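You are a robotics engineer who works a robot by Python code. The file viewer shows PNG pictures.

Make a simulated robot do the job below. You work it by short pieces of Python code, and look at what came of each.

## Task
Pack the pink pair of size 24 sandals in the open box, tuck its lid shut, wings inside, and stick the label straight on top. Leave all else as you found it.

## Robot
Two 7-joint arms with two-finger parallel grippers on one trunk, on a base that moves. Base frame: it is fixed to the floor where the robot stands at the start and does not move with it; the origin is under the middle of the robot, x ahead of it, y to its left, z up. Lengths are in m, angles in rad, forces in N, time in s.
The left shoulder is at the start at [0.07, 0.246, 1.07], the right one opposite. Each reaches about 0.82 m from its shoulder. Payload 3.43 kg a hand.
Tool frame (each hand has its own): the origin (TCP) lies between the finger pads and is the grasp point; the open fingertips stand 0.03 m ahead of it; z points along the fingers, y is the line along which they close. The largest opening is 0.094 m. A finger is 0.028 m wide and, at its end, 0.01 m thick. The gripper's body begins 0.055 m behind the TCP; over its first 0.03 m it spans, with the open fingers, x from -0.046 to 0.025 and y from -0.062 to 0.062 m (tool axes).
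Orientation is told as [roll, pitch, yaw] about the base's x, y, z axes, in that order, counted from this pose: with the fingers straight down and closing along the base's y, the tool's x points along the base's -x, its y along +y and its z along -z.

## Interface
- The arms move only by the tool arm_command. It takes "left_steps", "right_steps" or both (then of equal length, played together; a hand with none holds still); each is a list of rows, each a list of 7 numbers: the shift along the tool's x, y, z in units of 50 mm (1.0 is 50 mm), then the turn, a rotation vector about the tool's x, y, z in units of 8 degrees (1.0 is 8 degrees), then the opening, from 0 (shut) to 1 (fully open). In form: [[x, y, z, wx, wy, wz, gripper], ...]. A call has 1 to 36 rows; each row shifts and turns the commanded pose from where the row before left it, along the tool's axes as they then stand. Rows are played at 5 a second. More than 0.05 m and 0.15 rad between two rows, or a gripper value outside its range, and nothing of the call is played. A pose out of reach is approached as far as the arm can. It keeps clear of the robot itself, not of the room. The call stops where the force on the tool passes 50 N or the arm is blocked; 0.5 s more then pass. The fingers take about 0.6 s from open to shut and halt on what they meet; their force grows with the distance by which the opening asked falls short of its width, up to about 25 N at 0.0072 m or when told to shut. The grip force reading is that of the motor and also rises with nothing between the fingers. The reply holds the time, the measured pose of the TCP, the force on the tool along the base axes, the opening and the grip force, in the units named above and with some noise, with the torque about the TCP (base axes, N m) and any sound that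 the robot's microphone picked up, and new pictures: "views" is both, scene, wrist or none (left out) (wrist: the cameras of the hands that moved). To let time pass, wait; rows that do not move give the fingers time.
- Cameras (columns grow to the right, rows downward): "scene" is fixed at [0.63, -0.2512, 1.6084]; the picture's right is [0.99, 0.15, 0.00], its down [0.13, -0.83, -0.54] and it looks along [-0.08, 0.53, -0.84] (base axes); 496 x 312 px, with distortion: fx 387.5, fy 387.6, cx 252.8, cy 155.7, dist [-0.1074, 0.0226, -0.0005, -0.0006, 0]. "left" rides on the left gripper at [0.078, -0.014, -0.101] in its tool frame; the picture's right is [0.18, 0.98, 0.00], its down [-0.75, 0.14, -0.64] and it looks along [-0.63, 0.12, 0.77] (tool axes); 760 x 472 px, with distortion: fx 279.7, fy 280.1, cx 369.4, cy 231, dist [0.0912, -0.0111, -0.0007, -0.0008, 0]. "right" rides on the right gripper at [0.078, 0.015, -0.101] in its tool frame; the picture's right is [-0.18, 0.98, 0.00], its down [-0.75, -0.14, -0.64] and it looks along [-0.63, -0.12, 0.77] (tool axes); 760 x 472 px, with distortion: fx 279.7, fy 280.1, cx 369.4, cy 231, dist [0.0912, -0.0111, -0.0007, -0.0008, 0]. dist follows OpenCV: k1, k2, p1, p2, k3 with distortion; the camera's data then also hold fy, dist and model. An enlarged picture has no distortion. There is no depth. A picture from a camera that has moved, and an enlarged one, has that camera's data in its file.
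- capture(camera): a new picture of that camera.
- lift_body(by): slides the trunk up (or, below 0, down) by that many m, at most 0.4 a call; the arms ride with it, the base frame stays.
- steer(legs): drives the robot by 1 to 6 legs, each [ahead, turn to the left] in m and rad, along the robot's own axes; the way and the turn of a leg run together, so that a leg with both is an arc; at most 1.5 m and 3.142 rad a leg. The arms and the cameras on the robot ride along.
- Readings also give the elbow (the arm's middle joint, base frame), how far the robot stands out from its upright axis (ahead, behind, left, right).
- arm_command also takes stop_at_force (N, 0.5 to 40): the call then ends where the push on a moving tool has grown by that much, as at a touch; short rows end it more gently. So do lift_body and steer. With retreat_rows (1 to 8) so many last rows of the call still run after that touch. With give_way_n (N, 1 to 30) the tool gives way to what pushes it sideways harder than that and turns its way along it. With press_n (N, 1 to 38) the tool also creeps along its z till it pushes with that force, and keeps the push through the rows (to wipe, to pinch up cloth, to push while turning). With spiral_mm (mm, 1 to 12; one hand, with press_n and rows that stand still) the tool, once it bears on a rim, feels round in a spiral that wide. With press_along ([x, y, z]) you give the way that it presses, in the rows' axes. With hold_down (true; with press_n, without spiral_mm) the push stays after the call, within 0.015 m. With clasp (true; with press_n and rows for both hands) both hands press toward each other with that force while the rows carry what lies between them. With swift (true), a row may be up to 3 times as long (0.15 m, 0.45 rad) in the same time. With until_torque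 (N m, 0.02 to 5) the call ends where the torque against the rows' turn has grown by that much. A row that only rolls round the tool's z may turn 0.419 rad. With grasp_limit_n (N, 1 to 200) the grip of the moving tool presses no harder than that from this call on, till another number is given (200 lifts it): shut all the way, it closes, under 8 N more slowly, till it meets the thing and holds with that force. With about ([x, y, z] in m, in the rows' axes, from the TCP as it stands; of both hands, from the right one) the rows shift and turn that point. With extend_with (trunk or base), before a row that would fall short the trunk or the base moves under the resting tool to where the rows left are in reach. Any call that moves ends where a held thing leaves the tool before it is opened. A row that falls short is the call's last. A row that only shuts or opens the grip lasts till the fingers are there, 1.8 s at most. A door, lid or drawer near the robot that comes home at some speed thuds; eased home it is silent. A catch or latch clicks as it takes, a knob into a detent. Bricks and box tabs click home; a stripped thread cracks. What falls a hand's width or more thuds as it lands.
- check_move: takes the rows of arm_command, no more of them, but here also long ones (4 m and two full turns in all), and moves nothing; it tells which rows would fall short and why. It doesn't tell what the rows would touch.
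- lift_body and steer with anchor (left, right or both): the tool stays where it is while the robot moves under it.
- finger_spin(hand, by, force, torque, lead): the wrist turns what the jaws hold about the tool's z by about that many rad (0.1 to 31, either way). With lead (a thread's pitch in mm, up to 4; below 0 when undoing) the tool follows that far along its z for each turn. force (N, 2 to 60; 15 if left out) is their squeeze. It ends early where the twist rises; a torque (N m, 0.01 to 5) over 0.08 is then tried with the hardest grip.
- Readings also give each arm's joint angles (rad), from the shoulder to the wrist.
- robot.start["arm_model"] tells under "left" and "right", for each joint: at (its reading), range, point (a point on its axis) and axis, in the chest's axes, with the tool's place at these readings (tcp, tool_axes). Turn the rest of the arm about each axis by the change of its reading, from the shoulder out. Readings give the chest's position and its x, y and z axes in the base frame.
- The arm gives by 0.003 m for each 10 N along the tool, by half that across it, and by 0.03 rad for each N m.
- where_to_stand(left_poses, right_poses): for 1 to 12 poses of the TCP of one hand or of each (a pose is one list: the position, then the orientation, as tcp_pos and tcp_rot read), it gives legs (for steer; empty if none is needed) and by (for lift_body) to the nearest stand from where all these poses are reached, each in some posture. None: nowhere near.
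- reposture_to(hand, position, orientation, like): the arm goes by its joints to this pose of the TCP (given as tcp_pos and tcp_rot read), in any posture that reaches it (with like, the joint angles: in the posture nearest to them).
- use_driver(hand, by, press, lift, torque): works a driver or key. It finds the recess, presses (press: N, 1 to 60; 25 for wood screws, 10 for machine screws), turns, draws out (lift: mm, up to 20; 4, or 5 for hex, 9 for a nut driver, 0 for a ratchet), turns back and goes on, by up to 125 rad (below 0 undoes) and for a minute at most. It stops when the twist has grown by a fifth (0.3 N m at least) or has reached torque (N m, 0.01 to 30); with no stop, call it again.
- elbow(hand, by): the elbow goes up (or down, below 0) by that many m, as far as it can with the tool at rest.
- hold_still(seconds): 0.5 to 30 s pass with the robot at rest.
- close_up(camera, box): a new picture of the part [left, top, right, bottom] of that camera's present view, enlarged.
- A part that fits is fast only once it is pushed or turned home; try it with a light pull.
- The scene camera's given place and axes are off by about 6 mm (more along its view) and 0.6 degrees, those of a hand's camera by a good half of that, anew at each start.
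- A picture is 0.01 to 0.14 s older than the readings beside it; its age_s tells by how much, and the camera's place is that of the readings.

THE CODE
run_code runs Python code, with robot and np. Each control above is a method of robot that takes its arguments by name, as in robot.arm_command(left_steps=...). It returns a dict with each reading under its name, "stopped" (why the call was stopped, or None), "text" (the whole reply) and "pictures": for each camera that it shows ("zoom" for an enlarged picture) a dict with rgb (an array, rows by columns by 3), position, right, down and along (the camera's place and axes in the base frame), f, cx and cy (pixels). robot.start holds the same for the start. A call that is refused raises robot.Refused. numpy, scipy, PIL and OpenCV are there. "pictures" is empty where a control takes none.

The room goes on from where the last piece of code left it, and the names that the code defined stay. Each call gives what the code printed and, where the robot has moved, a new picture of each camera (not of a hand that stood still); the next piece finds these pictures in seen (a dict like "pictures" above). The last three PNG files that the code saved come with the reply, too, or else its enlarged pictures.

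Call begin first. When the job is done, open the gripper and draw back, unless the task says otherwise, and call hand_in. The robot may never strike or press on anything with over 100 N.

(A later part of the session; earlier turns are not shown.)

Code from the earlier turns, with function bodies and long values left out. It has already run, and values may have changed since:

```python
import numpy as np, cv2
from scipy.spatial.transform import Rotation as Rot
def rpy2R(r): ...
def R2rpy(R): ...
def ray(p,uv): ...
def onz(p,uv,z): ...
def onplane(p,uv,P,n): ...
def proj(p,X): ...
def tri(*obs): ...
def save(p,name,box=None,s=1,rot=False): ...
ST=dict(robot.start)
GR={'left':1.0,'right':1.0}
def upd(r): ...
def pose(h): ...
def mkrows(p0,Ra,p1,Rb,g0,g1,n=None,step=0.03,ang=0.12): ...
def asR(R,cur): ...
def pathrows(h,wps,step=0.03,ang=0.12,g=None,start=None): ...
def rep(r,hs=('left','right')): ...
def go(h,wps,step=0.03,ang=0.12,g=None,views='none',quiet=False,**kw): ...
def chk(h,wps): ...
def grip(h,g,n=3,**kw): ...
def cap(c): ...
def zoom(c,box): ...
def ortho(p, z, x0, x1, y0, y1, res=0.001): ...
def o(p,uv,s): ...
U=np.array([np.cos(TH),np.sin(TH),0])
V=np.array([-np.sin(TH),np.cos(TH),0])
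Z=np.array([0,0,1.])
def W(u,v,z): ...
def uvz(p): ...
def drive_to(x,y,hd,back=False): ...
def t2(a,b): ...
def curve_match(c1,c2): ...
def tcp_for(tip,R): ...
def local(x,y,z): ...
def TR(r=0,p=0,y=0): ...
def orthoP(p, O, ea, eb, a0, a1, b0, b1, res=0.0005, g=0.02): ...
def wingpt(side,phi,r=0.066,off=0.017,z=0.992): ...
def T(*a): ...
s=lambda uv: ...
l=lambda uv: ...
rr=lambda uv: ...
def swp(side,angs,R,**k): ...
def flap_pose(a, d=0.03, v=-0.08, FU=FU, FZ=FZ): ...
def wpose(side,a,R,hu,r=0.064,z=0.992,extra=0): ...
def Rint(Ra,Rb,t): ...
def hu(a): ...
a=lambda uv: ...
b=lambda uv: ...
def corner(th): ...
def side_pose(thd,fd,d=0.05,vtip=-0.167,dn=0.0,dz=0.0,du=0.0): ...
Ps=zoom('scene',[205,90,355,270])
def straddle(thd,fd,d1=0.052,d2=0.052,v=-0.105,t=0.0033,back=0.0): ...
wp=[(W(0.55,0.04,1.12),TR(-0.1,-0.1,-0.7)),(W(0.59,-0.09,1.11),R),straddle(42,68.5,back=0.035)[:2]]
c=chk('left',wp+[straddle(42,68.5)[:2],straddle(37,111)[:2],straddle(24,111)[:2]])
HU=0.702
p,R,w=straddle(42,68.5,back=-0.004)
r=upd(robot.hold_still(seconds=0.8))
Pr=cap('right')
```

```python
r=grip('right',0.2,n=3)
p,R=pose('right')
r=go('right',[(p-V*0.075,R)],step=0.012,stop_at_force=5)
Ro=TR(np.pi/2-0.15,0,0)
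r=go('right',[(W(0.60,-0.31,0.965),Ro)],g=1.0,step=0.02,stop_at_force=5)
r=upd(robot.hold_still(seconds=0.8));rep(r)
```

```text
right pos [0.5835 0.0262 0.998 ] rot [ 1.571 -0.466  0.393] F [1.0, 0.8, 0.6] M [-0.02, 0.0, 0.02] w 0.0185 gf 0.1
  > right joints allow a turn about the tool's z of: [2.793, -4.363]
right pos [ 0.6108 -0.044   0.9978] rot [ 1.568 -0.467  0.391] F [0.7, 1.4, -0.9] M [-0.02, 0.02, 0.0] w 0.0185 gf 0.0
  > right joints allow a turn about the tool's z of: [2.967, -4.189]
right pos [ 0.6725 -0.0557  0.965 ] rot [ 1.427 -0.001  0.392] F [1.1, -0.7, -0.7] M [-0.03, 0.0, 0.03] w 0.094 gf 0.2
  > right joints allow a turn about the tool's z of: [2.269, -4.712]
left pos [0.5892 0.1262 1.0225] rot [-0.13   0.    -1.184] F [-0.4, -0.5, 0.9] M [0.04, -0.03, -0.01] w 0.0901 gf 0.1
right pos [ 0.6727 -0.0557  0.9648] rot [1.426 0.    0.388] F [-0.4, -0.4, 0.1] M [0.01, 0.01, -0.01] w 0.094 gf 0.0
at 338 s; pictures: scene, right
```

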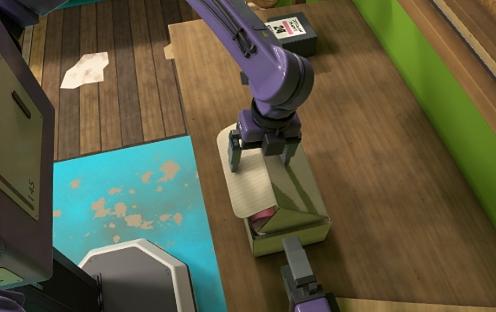

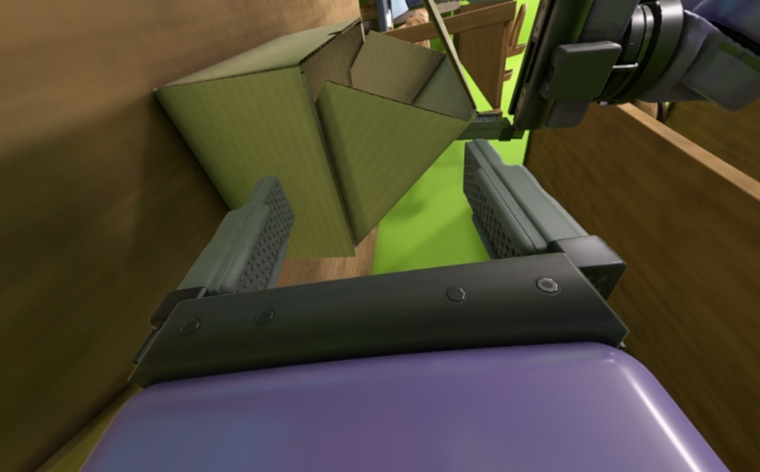

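```python
Ro=TR(np.pi/2-0.12,0,0.28)
r=go('right',[(W(0.585,-0.30,0.955),Ro)],step=0.02,stop_at_force=5,quiet=True)
def run_straddle(seq,stop=10,**k):
    p,R=pose('left');rows=[];g=GR['left']
    for th,f in seq:
        p1,R1,w=straddle(th,f,**k);g1=w/0.094
        rows+=mkrows(p,R,p1,R1,g1,g1,n=1);rows+=[[0,0,0,0,0,0,float(g1)]]
        p,R,g=p1,R1,g1
    GR['left']=g
    r=upd(robot.arm_command(left_steps=rows,views='none',stop_at_force=stop));rep(r,('left',));return r
for th,f in[(42,68.5),(41.5,76),(41,83),(40.5,89),(40,95),(39.5,100),(39,105),(38.5,110)]:
    p,R,w=straddle(th,f);print(th,f,uvz(p),round(w,4),np.degrees(np.arctan2(uvz(R[:,2])[0],-R[2,2])).round(1))
r=run_straddle([(41.5,76),(41,83),(40.5,89),(40,95)])
r=upd(robot.hold_still(seconds=0.8));rep(r)
```

```text
42 68.5 [ 0.5932 -0.105   1.0243] 0.0897 -7.7
41.5 76 [ 0.5919 -0.105   1.0205] 0.086 -3.5
41 83 [ 0.5911 -0.105   1.017 ] 0.0823 0.5
40.5 89 [ 0.5905 -0.105   1.0139] 0.0788 4.0
40 95 [ 0.5902 -0.105   1.0109] 0.0751 7.5
39.5 100 [ 0.59   -0.105   1.0084] 0.0719 10.5
39 105 [ 0.5899 -0.105   1.006 ] 0.0685 13.5
38.5 110 [ 0.59   -0.105   1.0037] 0.0651 16.5
left pos [0.5866 0.1281 1.011 ] rot [ 0.127  0.    -1.183] F [-1.2, -1.2, 1.2] M [-0.05, 0.1, 0.0] w 0.0755 gf 0.7
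  > left joints allow a turn about the tool's z of: [3.316, -3.142]
left pos [0.5876 0.129  1.0111] rot [ 0.127  0.    -1.183] F [0.0, -0.7, 2.0] M [-0.03, 0.0, 0.02] w 0.0751 gf 0.6
right pos [ 0.6557 -0.0578  0.9555] rot [1.444 0.004 0.676] F [0.4, -0.7, 0.8] M [-0.01, 0.02, 0.04] w 0.094 gf 0.1
at 342 s; pictures: scene, right, left
```

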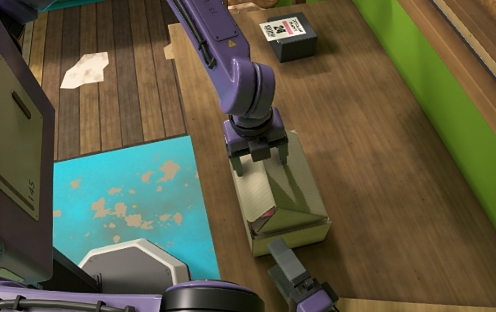

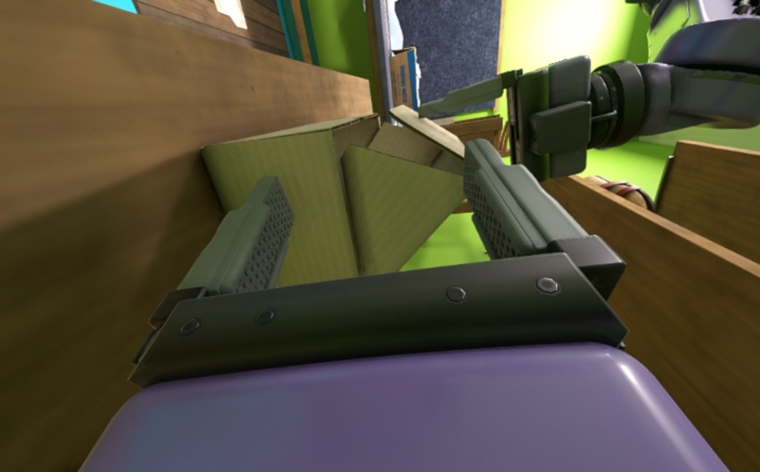

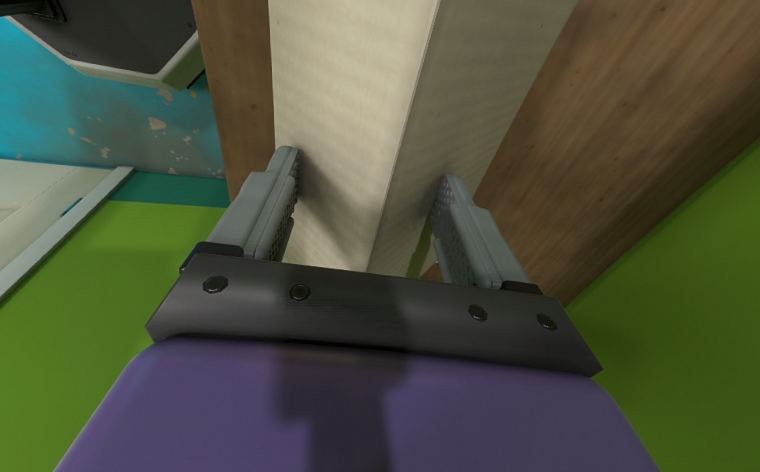

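```python
r=run_straddle([(39.5,100),(39,105),(38.5,110)])
r=upd(robot.hold_still(seconds=0.6));rep(r)
zr=zoom('right',[300,70,480,190]);save(zr,'a.png',s=1.6);print(uvz(zr['position']))
Ps=zoom('scene',[205,110,355,270]);save(Ps,'b.png',s=2.2)
```

```text
left pos [0.5839 0.1247 1.0044] rot [ 0.287 -0.005 -1.18 ] F [-2.3, 0.9, 1.0] M [0.03, 0.06, -0.01] w 0.0655 gf 1.2
  > left joints allow a turn about the tool's z of: [3.316, -3.142]
left pos [0.584  0.1247 1.0044] rot [ 0.287 -0.005 -1.18 ] F [-1.7, 0.3, 0.9] M [-0.01, 0.03, 0.0] w 0.0654 gf 1.3
right pos [ 0.6556 -0.0577  0.9556] rot [1.444 0.004 0.676] F [-0.6, 0.8, 0.0] M [0.01, 0.03, 0.0] w 0.094 gf 0.1
[ 0.5383 -0.4151  0.9833]
at 345 s; pictures: scene, left, a.png, b.png
```

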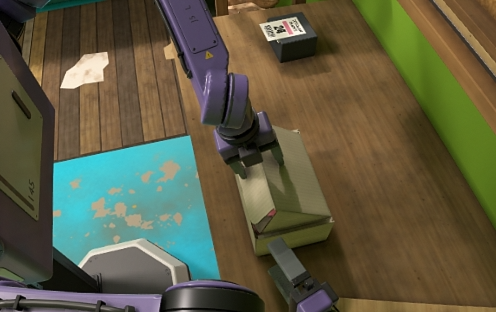

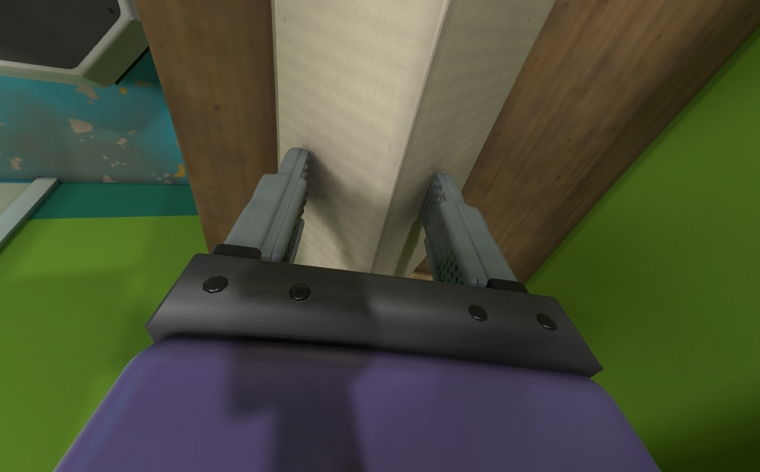

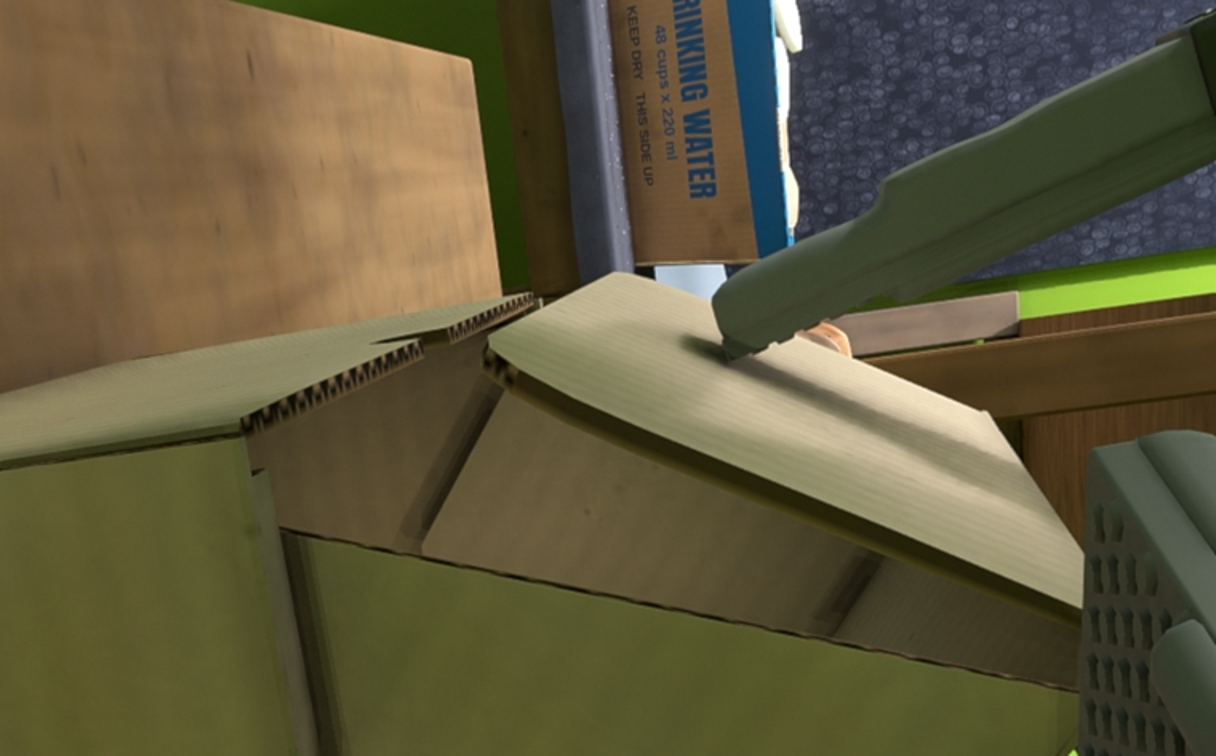

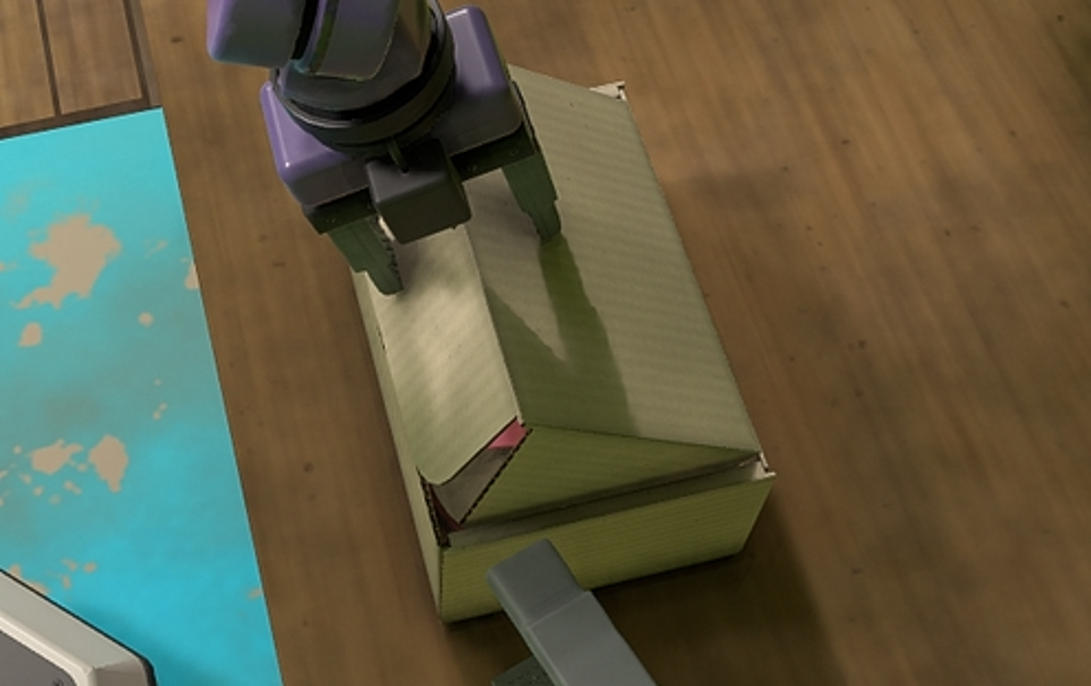

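```python
def sv(p,uv,v,s=1.6): return uvz(onplane(p,(np.array(uv)+0.5)/s-0.5,V*v,V))
print('tip near',sv(zr,(490,338),-0.188),'tip far',sv(zr,(612,272),-0.036))
print('wall top outer',sv(zr,(241,419),-0.222),sv(zr,(530,292),-0.004),'inner',sv(zr,(246,432),-0.222),sv(zr,(534,302),-0.004))
print('corner far',sv(zr,(986,412),-0.012),'flap edge',sv(zr,(1080,610),-0.207),sv(zr,(700,450),-0.207))
print('BL',uvz(onz(Ps,np.array((622,82))/2.2,0.921)),'BR',uvz(onz(Ps,np.array((774,475))/2.2,0.921)),'FR',uvz(onz(Ps,np.array((441,547))/2.2,0.921)))
print('C',uvz(onplane(Ps,np.array((523,422))/2.2,V*-0.212,V)))
```

```text
tip near [ 0.5513 -0.188   0.9423] tip far [ 0.5512 -0.036   0.9404]
wall top outer [ 0.5537 -0.222   0.921 ] [ 0.5538 -0.004   0.919 ] inner [ 0.5551 -0.222   0.9213] [ 0.5559 -0.004   0.9196]
corner far [ 0.5891 -0.012   1.0107] flap edge [ 0.5866 -0.207   1.0066] [ 0.5647 -0.207   0.9672]
BL [ 0.7062 -0.0018  0.921 ] BR [ 0.7071 -0.2275  0.921 ] FR [ 0.5536 -0.2249  0.921 ]
C [ 0.5902 -0.212   1.0051]
at 345 s; pictures: none, as the robot has not moved
```

```python
r=run_straddle([(38.5,115),(38.5,120)])
r=upd(robot.hold_still(seconds=0.6));rep(r)
zr=zoom('right',[300,70,480,190]);save(zr,'a.png',s=1.6)
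Ps=zoom('scene',[205,110,355,270]);save(Ps,'b.png',s=2.2)
```

```text
left pos [0.588  0.1284 1.0001] rot [ 0.377  0.002 -1.183] F [-0.1, -0.7, 1.0] M [0.02, -0.01, 0.02] w 0.0573 gf 3.1
  > left joints allow a turn about the tool's z of: [3.316, -2.967]
left pos [0.5878 0.1283 0.9999] rot [ 0.374  0.002 -1.181] F [-1.1, -0.3, 0.4] M [0.01, 0.1, -0.03] w 0.0608 gf 0.4
right pos [ 0.6558 -0.0577  0.9555] rot [1.444 0.004 0.676] F [-0.5, -0.6, -0.1] M [0.02, 0.01, -0.03] w 0.094 gf 0.1
at 347 s; pictures: scene, left, a.png, b.png
```

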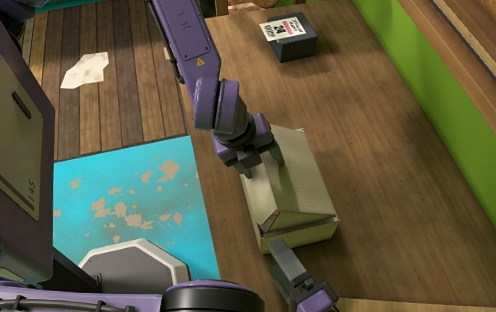

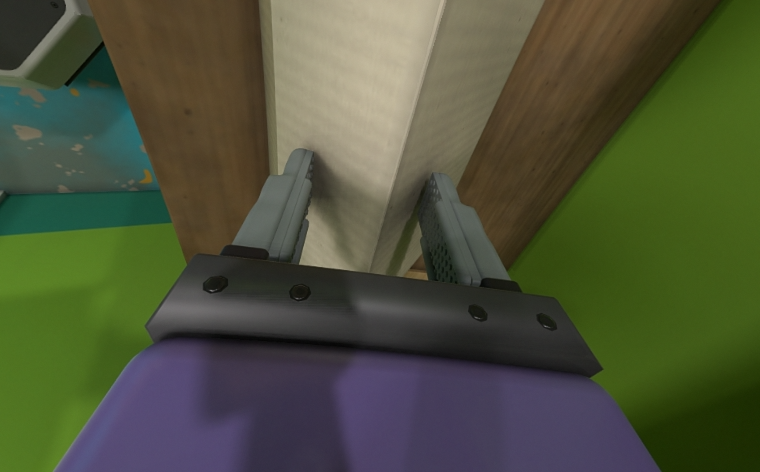

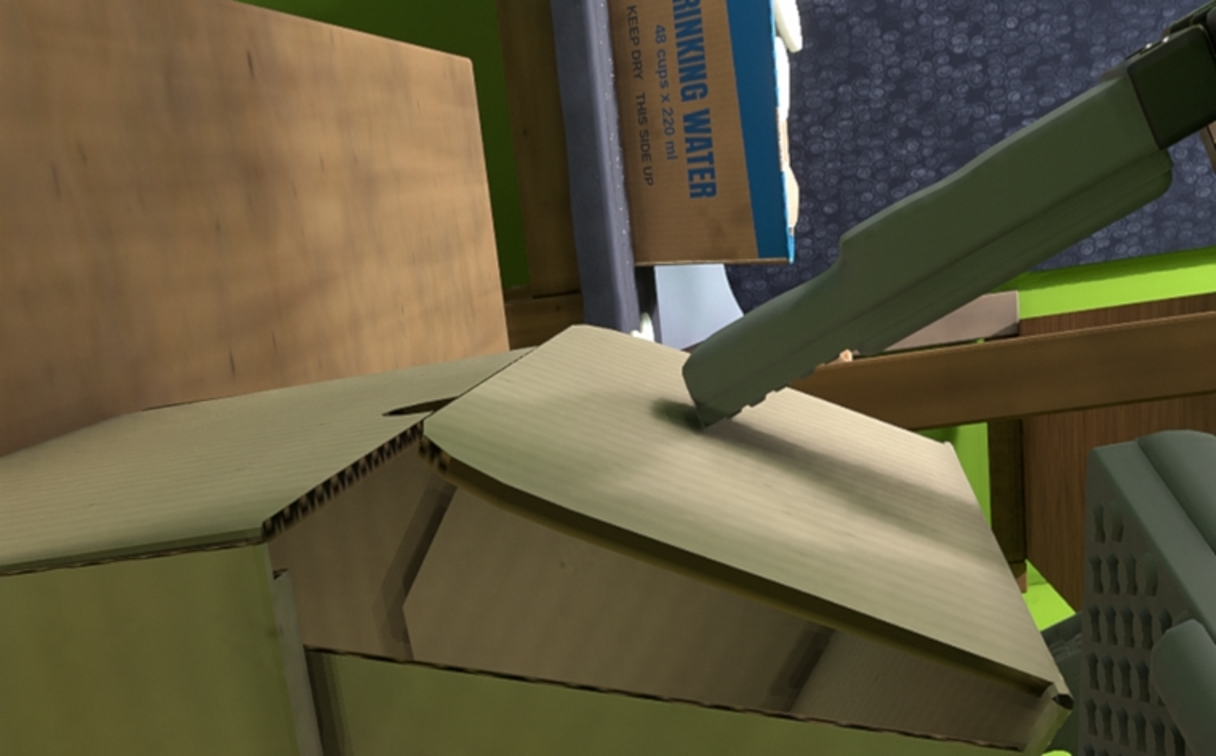

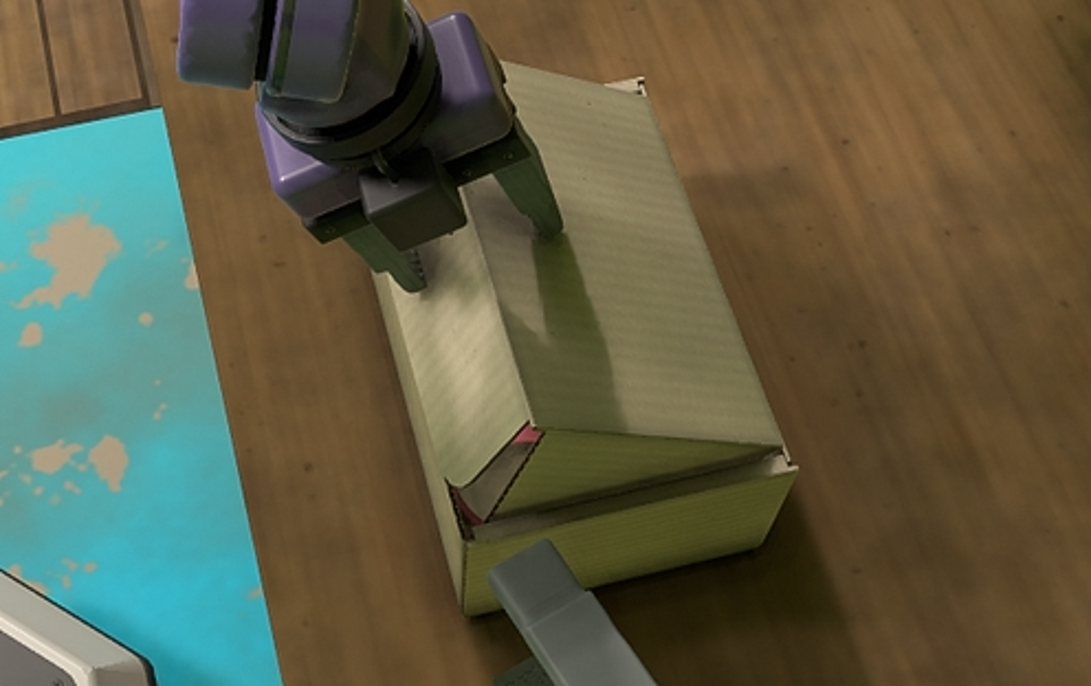

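```python
print('tip near',sv(zr,(424,421),-0.188),'tip far',sv(zr,(576,324),-0.036))
print('wall top outer',sv(zr,(262,524),-0.222),'inner',sv(zr,(267,540),-0.222))
print('corner far',sv(zr,(950,444),-0.012),'corner near',sv(zr,(1070,700),-0.212),'flap edge',sv(zr,(700,553),-0.207))
print('BL',uvz(onz(Ps,np.array((644,78))/2.2,0.921)),'BR',uvz(onz(Ps,np.array((797,467))/2.2,0.921)),'FR',uvz(onz(Ps,np.array((463,541))/2.2,0.921)))
print('front tip',sv(zr,(703,430),-0.117),uvz(pose('left')[0]+pose('left')[1]@np.array([0,-0.03,0.03])),uvz(pose('left')[0]+pose('left')[1]@np.array([0,0.03,0.03])))
r=upd(robot.hold_still(seconds=1));rep(r)
zl=zoom('left',[200,0,560,280])
```

```text
tip near [ 0.5598 -0.188   0.9328] tip far [ 0.5599 -0.036   0.9322]
wall top outer [ 0.5649 -0.222   0.921 ] inner [ 0.5666 -0.222   0.9212]
corner far [ 0.5948 -0.012   1.0032] corner near [ 0.5955 -0.212   1.0048] flap edge [ 0.576 -0.207  0.966]
BL [ 0.7181 -0.0021  0.921 ] BR [ 0.7185 -0.2263  0.921 ] FR [ 0.5637 -0.2245  0.921 ]
front tip [ 0.5734 -0.117   0.9609] [ 0.5756 -0.1043  0.961 ] [ 0.6314 -0.1043  0.9829]
left pos [0.5875 0.1281 1.0003] rot [ 0.374  0.002 -1.181] F [-0.4, -0.2, 1.8] M [0.0, -0.01, 0.0] w 0.0586 gf 2.1
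right pos [ 0.6556 -0.0578  0.9556] rot [1.444 0.004 0.676] F [-0.2, 0.5, -1.6] M [0.0, 0.01, 0.0] w 0.094 gf 0.0
at 348 s; pictures: scene, 290_zoom.png
```

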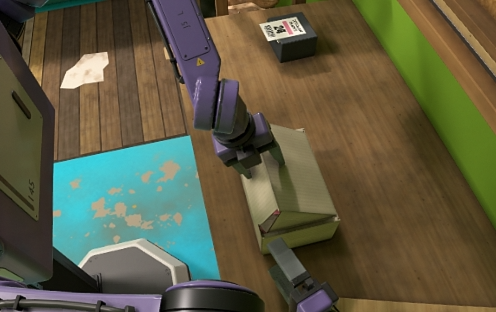

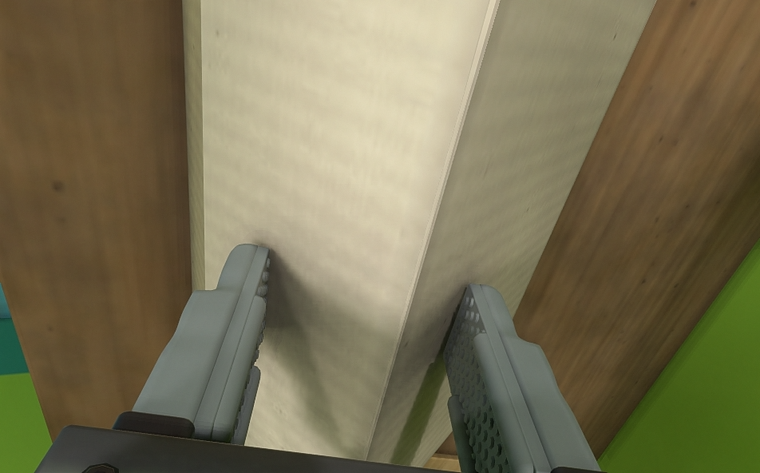

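```python
Rb=TR(1.15,0,0)
tipS=W(0.7185+0.014+0.008,-0.16,0.888)
pS=tcp_for(tipS,Rb)
wpS=[(W(0.62,-0.32,0.96),TR(1.3,0,0.1)),(pS-Rb[:,2]*0.10,Rb),(pS,Rb)]
c=chk('right',wpS)
print(ST['chest position'],ST['trunk travel left (down, up)'])
```

```text
every row is in reach
[0.1392, -0.0554, 1.2198] [-0.799, 0.041]
at 348 s; pictures: scene
```

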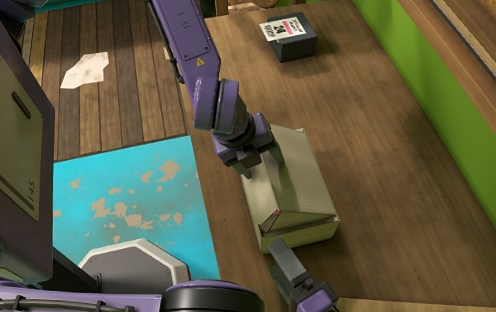

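```python
r=go('right',wpS,g=0.0,step=0.015,ang=0.1,stop_at_force=5);print(uvz(ST['right_elbow']),uvz(ST['right_tcp_pos']))
r=upd(robot.hold_still(seconds=0.6));rep(r)
```

```text
right pos [0.7576 0.107  0.9006] rot [1.157 0.003 0.383] F [-0.2, 0.4, 0.9] M [-0.01, -0.01, 0.02] w 0.0 gf 12.5
  > right joints allow a turn about the tool's z of: [1.047, -5.061]
[ 0.4675 -0.334   1.1738] [ 0.7415 -0.1885  0.9006]
left pos [0.5875 0.1281 1.0004] rot [ 0.376  0.002 -1.18 ] F [-0.8, 0.1, 2.2] M [0.01, -0.02, 0.02] w 0.0583 gf 2.0
right pos [0.7575 0.1071 0.9004] rot [1.157 0.003 0.383] F [0.0, 0.6, 0.9] M [-0.02, 0.02, 0.0] w 0.0 gf 13.3
at 360 s; pictures: scene, right
```

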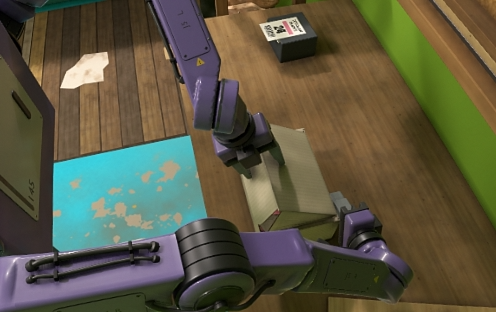

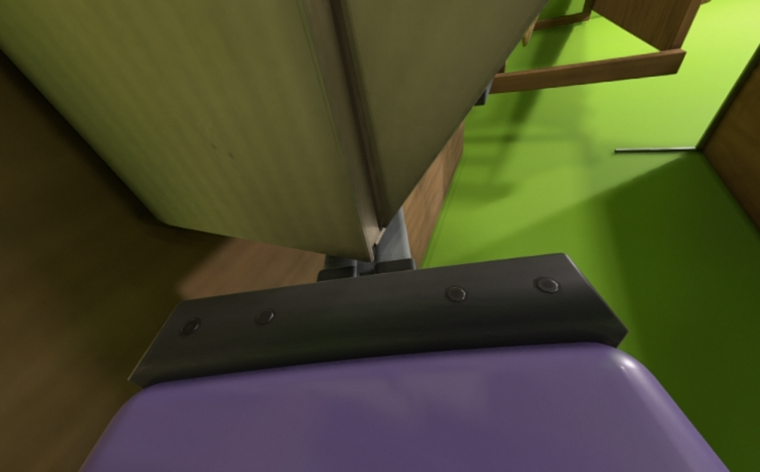

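```python
p,R=pose('right')
r=go('right',[(p-U*0.009,R)],step=0.0015,stop_at_force=2.5);print(uvz(ST['right_tcp_pos']))
r=upd(robot.hold_still(seconds=1));rep(r)
Ps=zoom('scene',[225,150,345,245]);save(Ps,'b.png',s=2.2)
zl=zoom('left',[200,0,560,280]);save(zl,'a.png')
```

```text
right pos [0.7555 0.1058 0.8995] rot [1.156 0.004 0.387] F [-0.4, 0.3, 0.3] M [-0.01, -0.01, 0.0] w 0.0 gf 13.3
STOPPED: stopped in row 4 (right hand): the force on the tool changed by as much as was asked; the commanded pose now lies on the row's line, as far along as the tool got
  > right joints allow a turn about the tool's z of: [1.047, -5.061]
  > stopped in row 4 (right hand): the force on the tool changed by as much as was asked; the commanded pose now lies on the row's line, as far along as the tool got
[ 0.7391 -0.1888  0.8995]
left pos [0.5869 0.1281 1.0003] rot [ 0.377  0.001 -1.183] F [-0.9, 0.4, 0.8] M [0.02, 0.05, -0.03] w 0.058 gf 0.7
right pos [0.7555 0.106  0.8995] rot [1.156 0.004 0.384] F [-0.2, -0.4, 0.8] M [0.0, -0.04, 0.0] w 0.0 gf 12.9
at 362 s; pictures: scene, b.png, a.png
```

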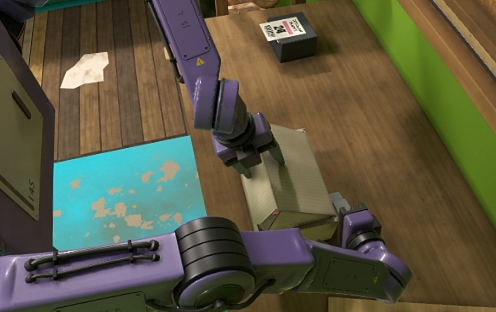

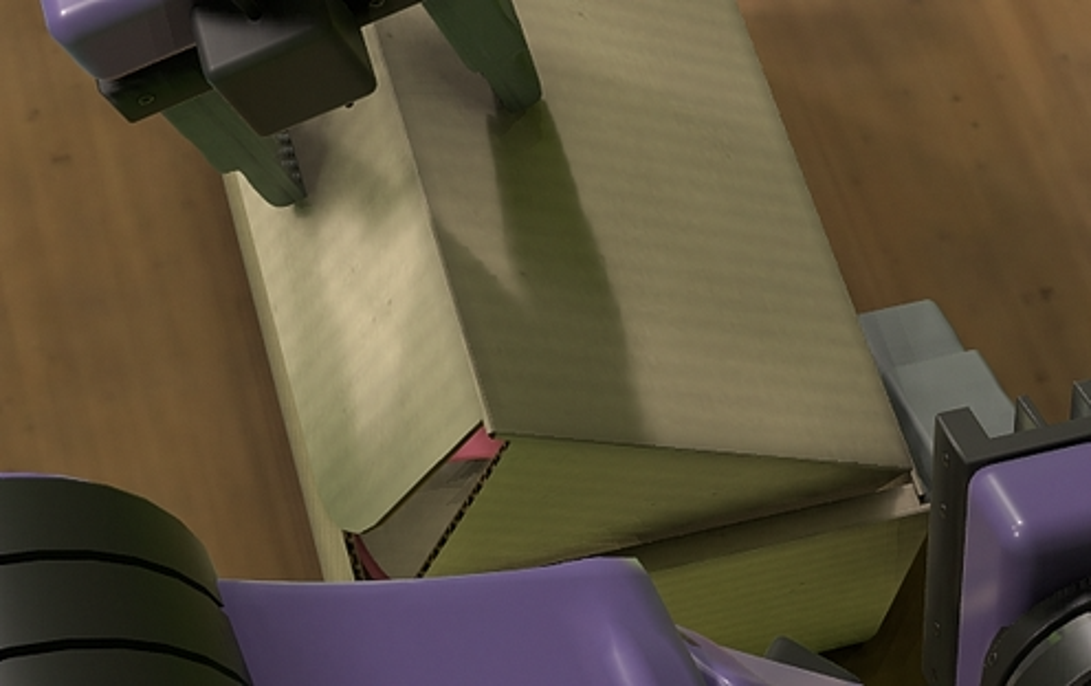

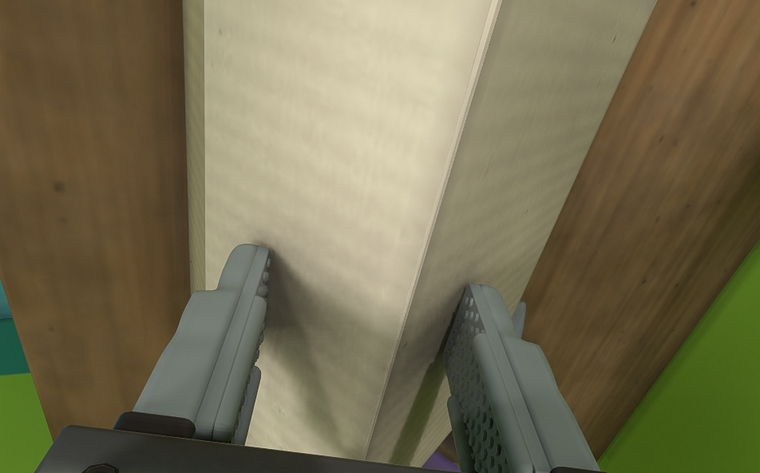

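```python
p,R=pose('right')
r=go('right',[(p-U*0.006,R)],step=0.001,stop_at_force=7);print(uvz(ST['right_tcp_pos']))
r=upd(robot.hold_still(seconds=1));rep(r)
Ps=zoom('scene',[225,150,345,245]);save(Ps,'b.png',s=2.2)
zl=zoom('left',[200,0,560,280]);save(zl,'a.png')
```

```text
right pos [0.7496 0.1036 0.8998] rot [1.154 0.002 0.384] F [3.6, 0.7, 0.9] M [0.02, 0.01, 0.01] w 0.0 gf 13.0
  > right joints allow a turn about the tool's z of: [1.047, -5.061]
[ 0.7328 -0.1886  0.8998]
left pos [0.5869 0.1282 1.0003] rot [ 0.374  0.002 -1.183] F [-2.1, 0.6, 1.2] M [0.0, 0.09, -0.03] w 0.0583 gf 0.7
right pos [0.7495 0.1035 0.8998] rot [1.156 0.001 0.386] F [4.0, 0.0, -0.5] M [0.02, 0.04, 0.01] w 0.0 gf 13.0
at 365 s; pictures: scene, right, b.png, a.png
```

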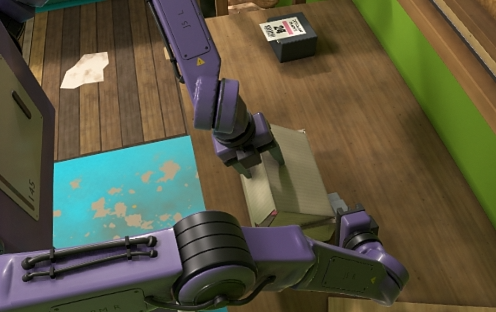

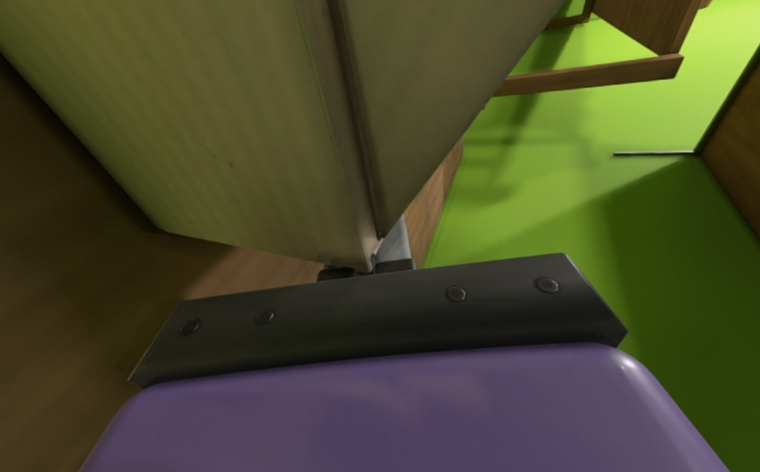

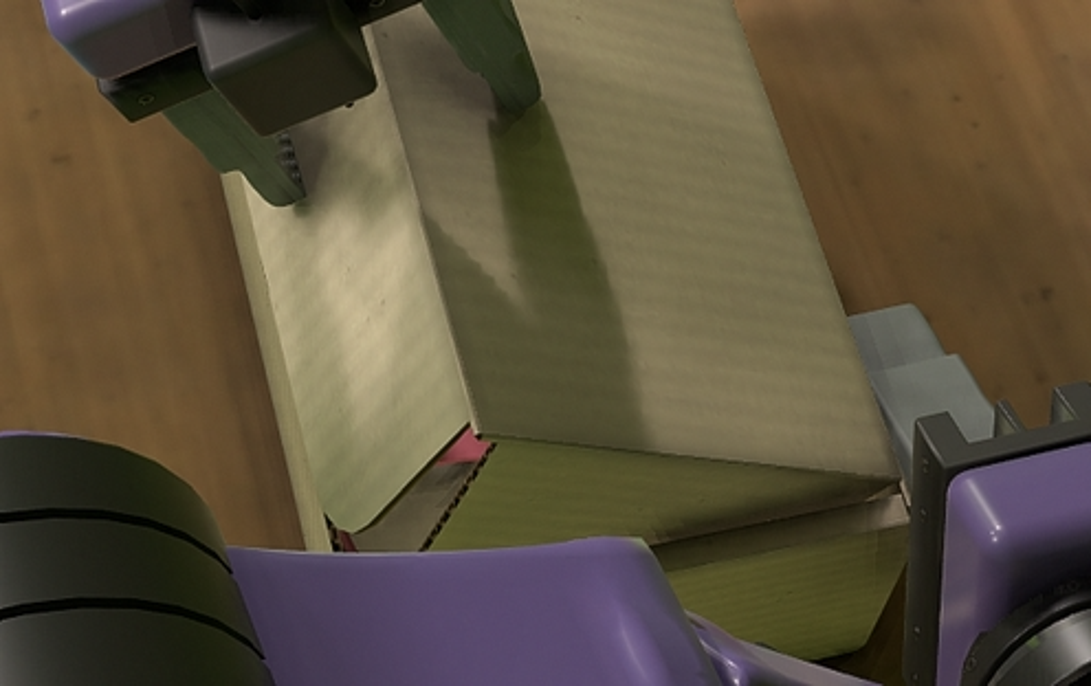

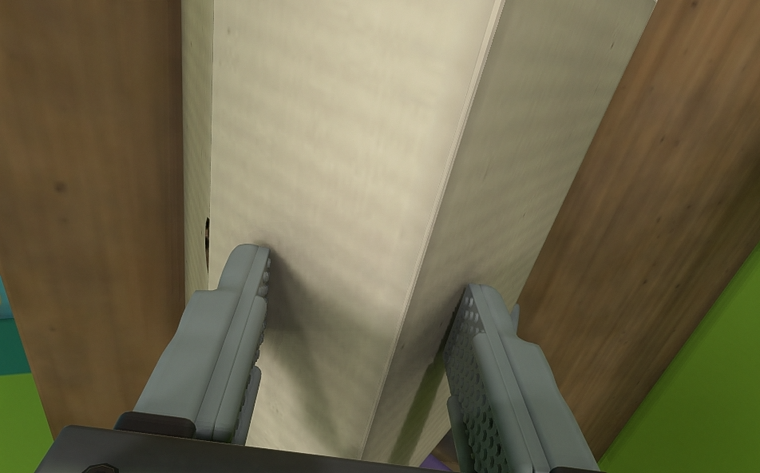

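```python
def rel_straddle(s0,seq,stop=12,hu=0.715,d1=0.048,d2=0.042,t=0.001):
    global HU
    HU=hu
    pa,Ra,wa=straddle(*s0,d1=d1,d2=d2,t=t)
    p,R=pose('left');p_,R_=p.copy(),R.copy();g0=GR['left'];rows=[]
    for s in seq:
        pb,Rb_,wb=straddle(*s,d1=d1,d2=d2,t=t)
        p1=p_+(pb-pa);R1=Rb_@Ra.T@R_;g1=g0+(wb-wa)/0.094
        rows+=mkrows(p,R,p1,R1,g1,g1,n=1);rows+=[[0,0,0,0,0,0,float(g1)]]
        p,R=p1,R1
    GR['left']=g1;print('model w',wa,wb,'asked',g1*0.094,'model tcp',uvz(pa),'real',uvz(p_),'->',uvz(p))
    r=upd(robot.arm_command(left_steps=rows,views='none',stop_at_force=stop));rep(r,('left',));return r
r=rel_straddle((34.5,100),[(35.2,106),(36,112)])
r=upd(robot.hold_still(seconds=1.2));rep(r)
Ps=zoom('scene',[225,150,345,245]);save(Ps,'b.png',s=2.2)
zl=zoom('left',[200,0,560,280]);save(zl,'a.png')
```

```text
model w 0.05956058461385743 0.05222287355513781 asked 0.05037805660625763 model tcp [ 0.5908 -0.105   1.0009] real [ 0.5917 -0.1041  1.0003] -> [ 0.595  -0.1041  1.0003]
left pos [0.5898 0.1294 1.0005] rot [ 0.472 -0.002 -1.187] F [-0.8, -0.1, 1.3] M [-0.02, 0.04, 0.0] w 0.051 gf 2.5
  > left joints allow a turn about the tool's z of: [3.491, -2.618]
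left pos [0.5898 0.1293 1.0006] rot [ 0.472 -0.002 -1.189] F [-0.7, 0.4, 0.0] M [0.0, 0.0, -0.05] w 0.051 gf 2.5
right pos [0.7497 0.1052 0.9009] rot [1.156 0.004 0.384] F [-0.1, -0.5, 0.2] M [0.0, 0.01, 0.0] w 0.0 gf 13.0
at 368 s; pictures: scene, left, b.png, a.png
```

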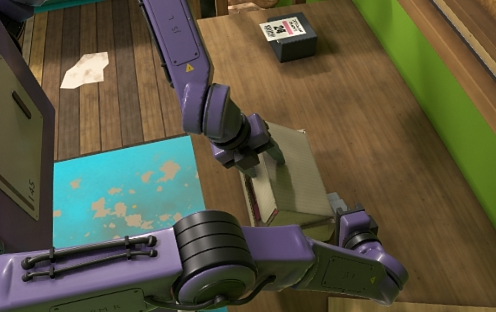

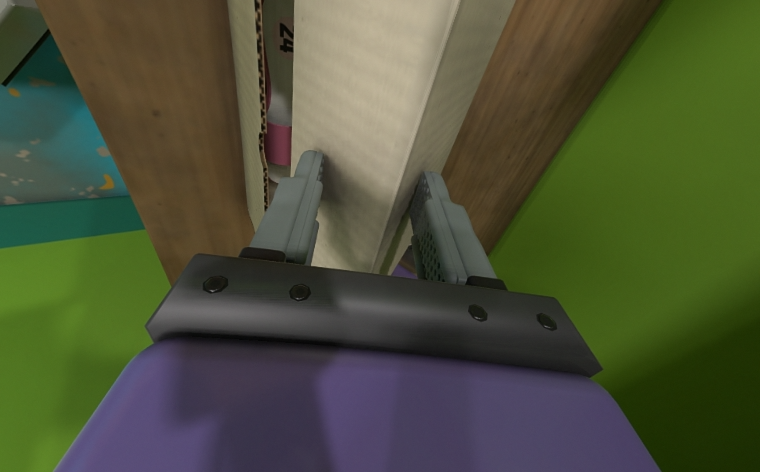

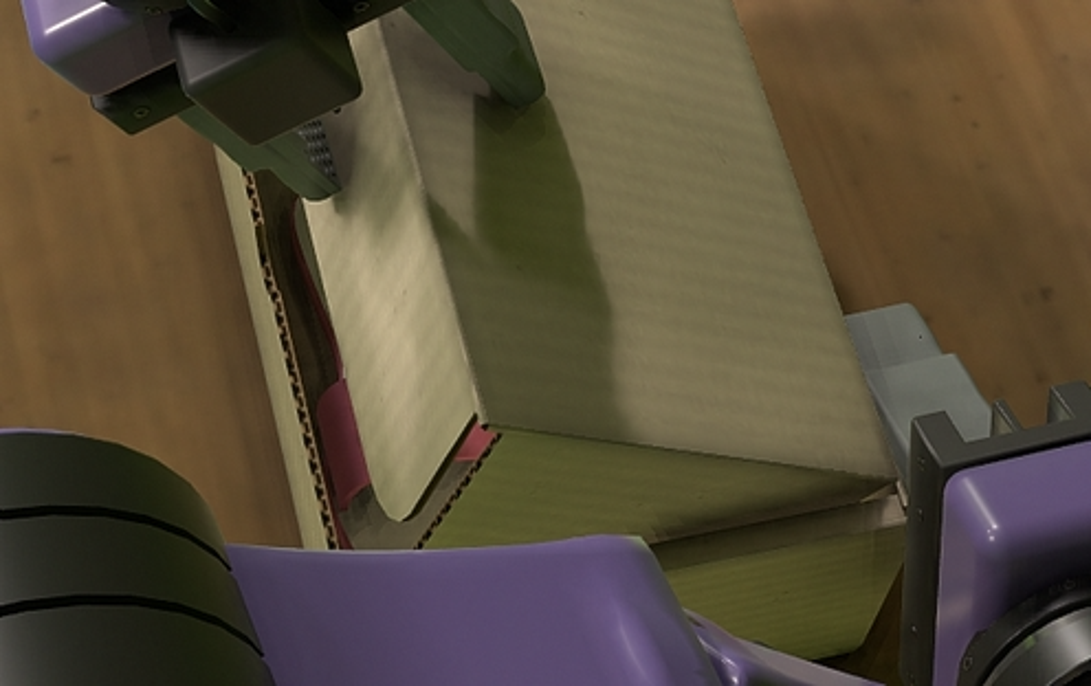

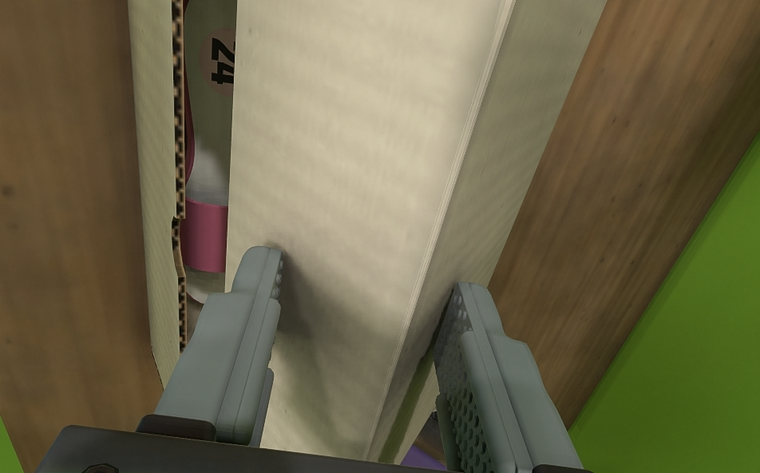

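```python
def rot_about(p,R,cu,cz,a):
    # a>0 closes the lid (front goes down)
    Q=Rot.from_rotvec(-V*a).as_matrix();c=W(cu,0,cz)
    return c+Q@(p-c),Q@R
p,R=pose('left')
wps=[rot_about(p,R,0.714,0.9225,np.radians(a)) for a in(2,4,6,8,10)]
print([uvz(w[0]) for w in wps])
r=go('left',wps,step=0.004,ang=0.03,stop_at_force=7)
r=upd(robot.hold_still(seconds=0.8));rep(r)
Ps=zoom('scene',[215,140,345,245]);save(Ps,'b.png',s=2.2)
```

```text
[array([ 0.5921, -0.1042,  0.9964]), array([ 0.5896, -0.1042,  0.9921]), array([ 0.5872, -0.1042,  0.9877]), array([ 0.585 , -0.1042,  0.9832]), array([ 0.583 , -0.1042,  0.9787])]
left pos [0.5782 0.124  0.9786] rot [ 0.648  0.006 -1.184] F [-1.5, -0.1, 0.8] M [0.0, 0.05, -0.04] w 0.0506 gf 1.0
  > left joints allow a turn about the tool's z of: [3.84, -2.269]
left pos [0.5781 0.1239 0.9784] rot [ 0.648  0.007 -1.183] F [-1.8, -0.8, 2.0] M [0.0, 0.01, -0.04] w 0.0507 gf 1.6
right pos [0.7497 0.1052 0.901 ] rot [1.156 0.004 0.384] F [1.0, 0.9, 1.2] M [0.02, 0.02, -0.05] w 0.0 gf 13.0
at 371 s; pictures: scene, left, b.png
```

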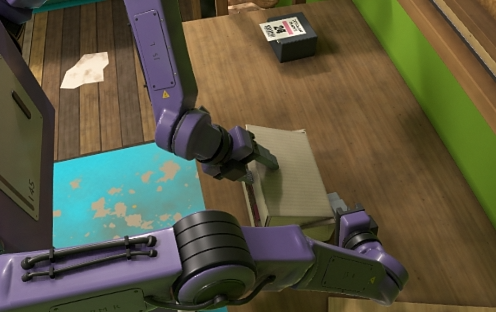

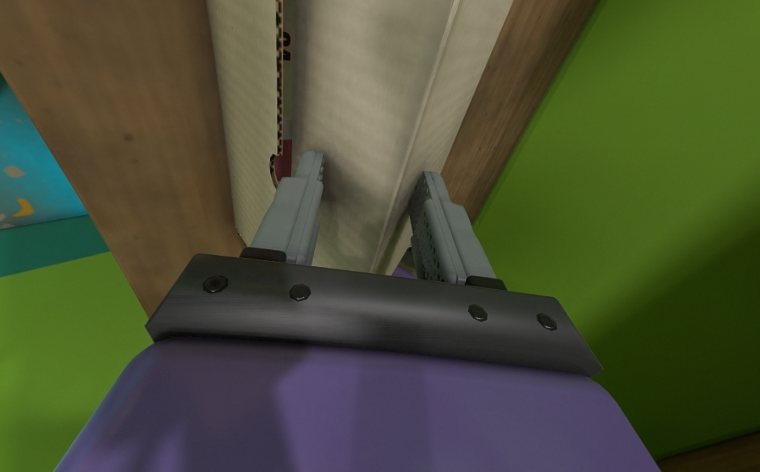

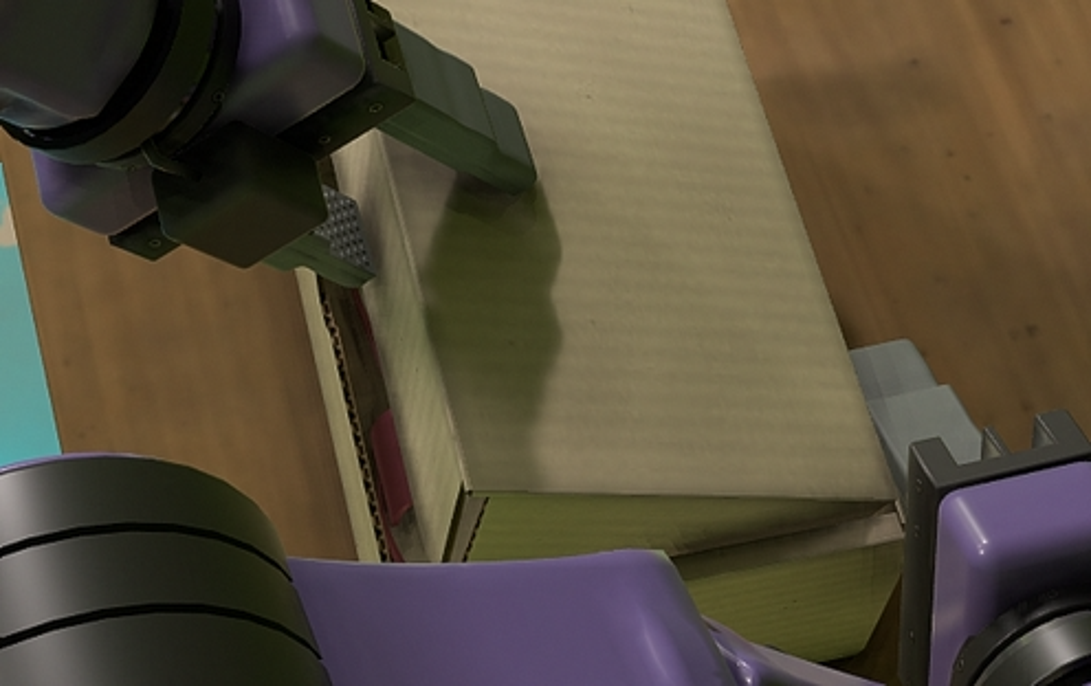

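```python
p,R=pose('left');w0=ST['left_grip_width']
rear=p+R@np.array([0,w0/2,0.03]);print('rear tip',uvz(rear))
pitch0=np.arctan2(uvz(R[:,2])[0],-R[2,2]);print(np.degrees(pitch0))
def rear_pose(rear,pitch,w):
    R=Rot.from_rotvec(-V*pitch).as_matrix()@TR(0,0,-np.pi/2)
    return rear-R@np.array([0,w/2,0.03]),R
def rear_at(a): return rot_about(rear,np.eye(3),0.714,0.9225,np.radians(a))[0]
rows=[];pp,RR_=p,R
n=10
for i in range(1,n+1):
    t=i/n;w=w0+(0.09-w0)*t
    p1,R1=rear_pose(rear_at(6*t),pitch0+(np.radians(10)-pitch0)*t,w)
    rows+=mkrows(pp,RR_,p1,R1,w/0.094,w/0.094,n=1);pp,RR_=p1,R1
    print(uvz(p1+R1@np.array([0,-w/2-0.01,0.03])))
GR['left']=w/0.094
r=upd(robot.arm_command(left_steps=rows,views='none',stop_at_force=10));rep(r)
r=upd(robot.hold_still(seconds=0.8));rep(r)
Ps=zoom('scene',[215,140,345,245]);save(Ps,'b.png',s=2.2)
```

```text
rear tip [ 0.6202 -0.1047  0.9698]
37.12867319363568
[ 0.5664 -0.1047  0.9323]
[ 0.5609 -0.1047  0.9318]
[ 0.5554 -0.1047  0.9317]
[ 0.5498 -0.1047  0.932 ]
[ 0.5442 -0.1047  0.9327]
[ 0.5387 -0.1047  0.9338]
[ 0.5332 -0.1047  0.9353]
[ 0.5277 -0.1047  0.9373]
[ 0.5224 -0.1047  0.9396]
[ 0.5173 -0.1047  0.9424]
left pos [0.5657 0.1176 0.982 ] rot [ 0.18  -0.002 -1.181] F [1.5, -0.8, 1.5] M [-0.02, -0.12, -0.07] w 0.09 gf 0.8
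right pos [0.7501 0.1051 0.9007] rot [1.156 0.004 0.384] F [0.1, 0.8, 0.3] M [0.0, 0.02, 0.03] w 0.0 gf 13.2
  > left joints allow a turn about the tool's z of: [3.316, -2.967]
left pos [0.5655 0.1174 0.982 ] rot [ 0.18  -0.002 -1.18 ] F [0.9, 1.0, 0.3] M [0.08, -0.06, 0.0] w 0.0899 gf 0.1
right pos [0.7499 0.1051 0.9008] rot [1.156 0.004 0.384] F [-0.6, 0.0, 1.4] M [-0.01, -0.02, -0.01] w 0.0 gf 13.3
at 375 s; pictures: scene, left, b.png
```

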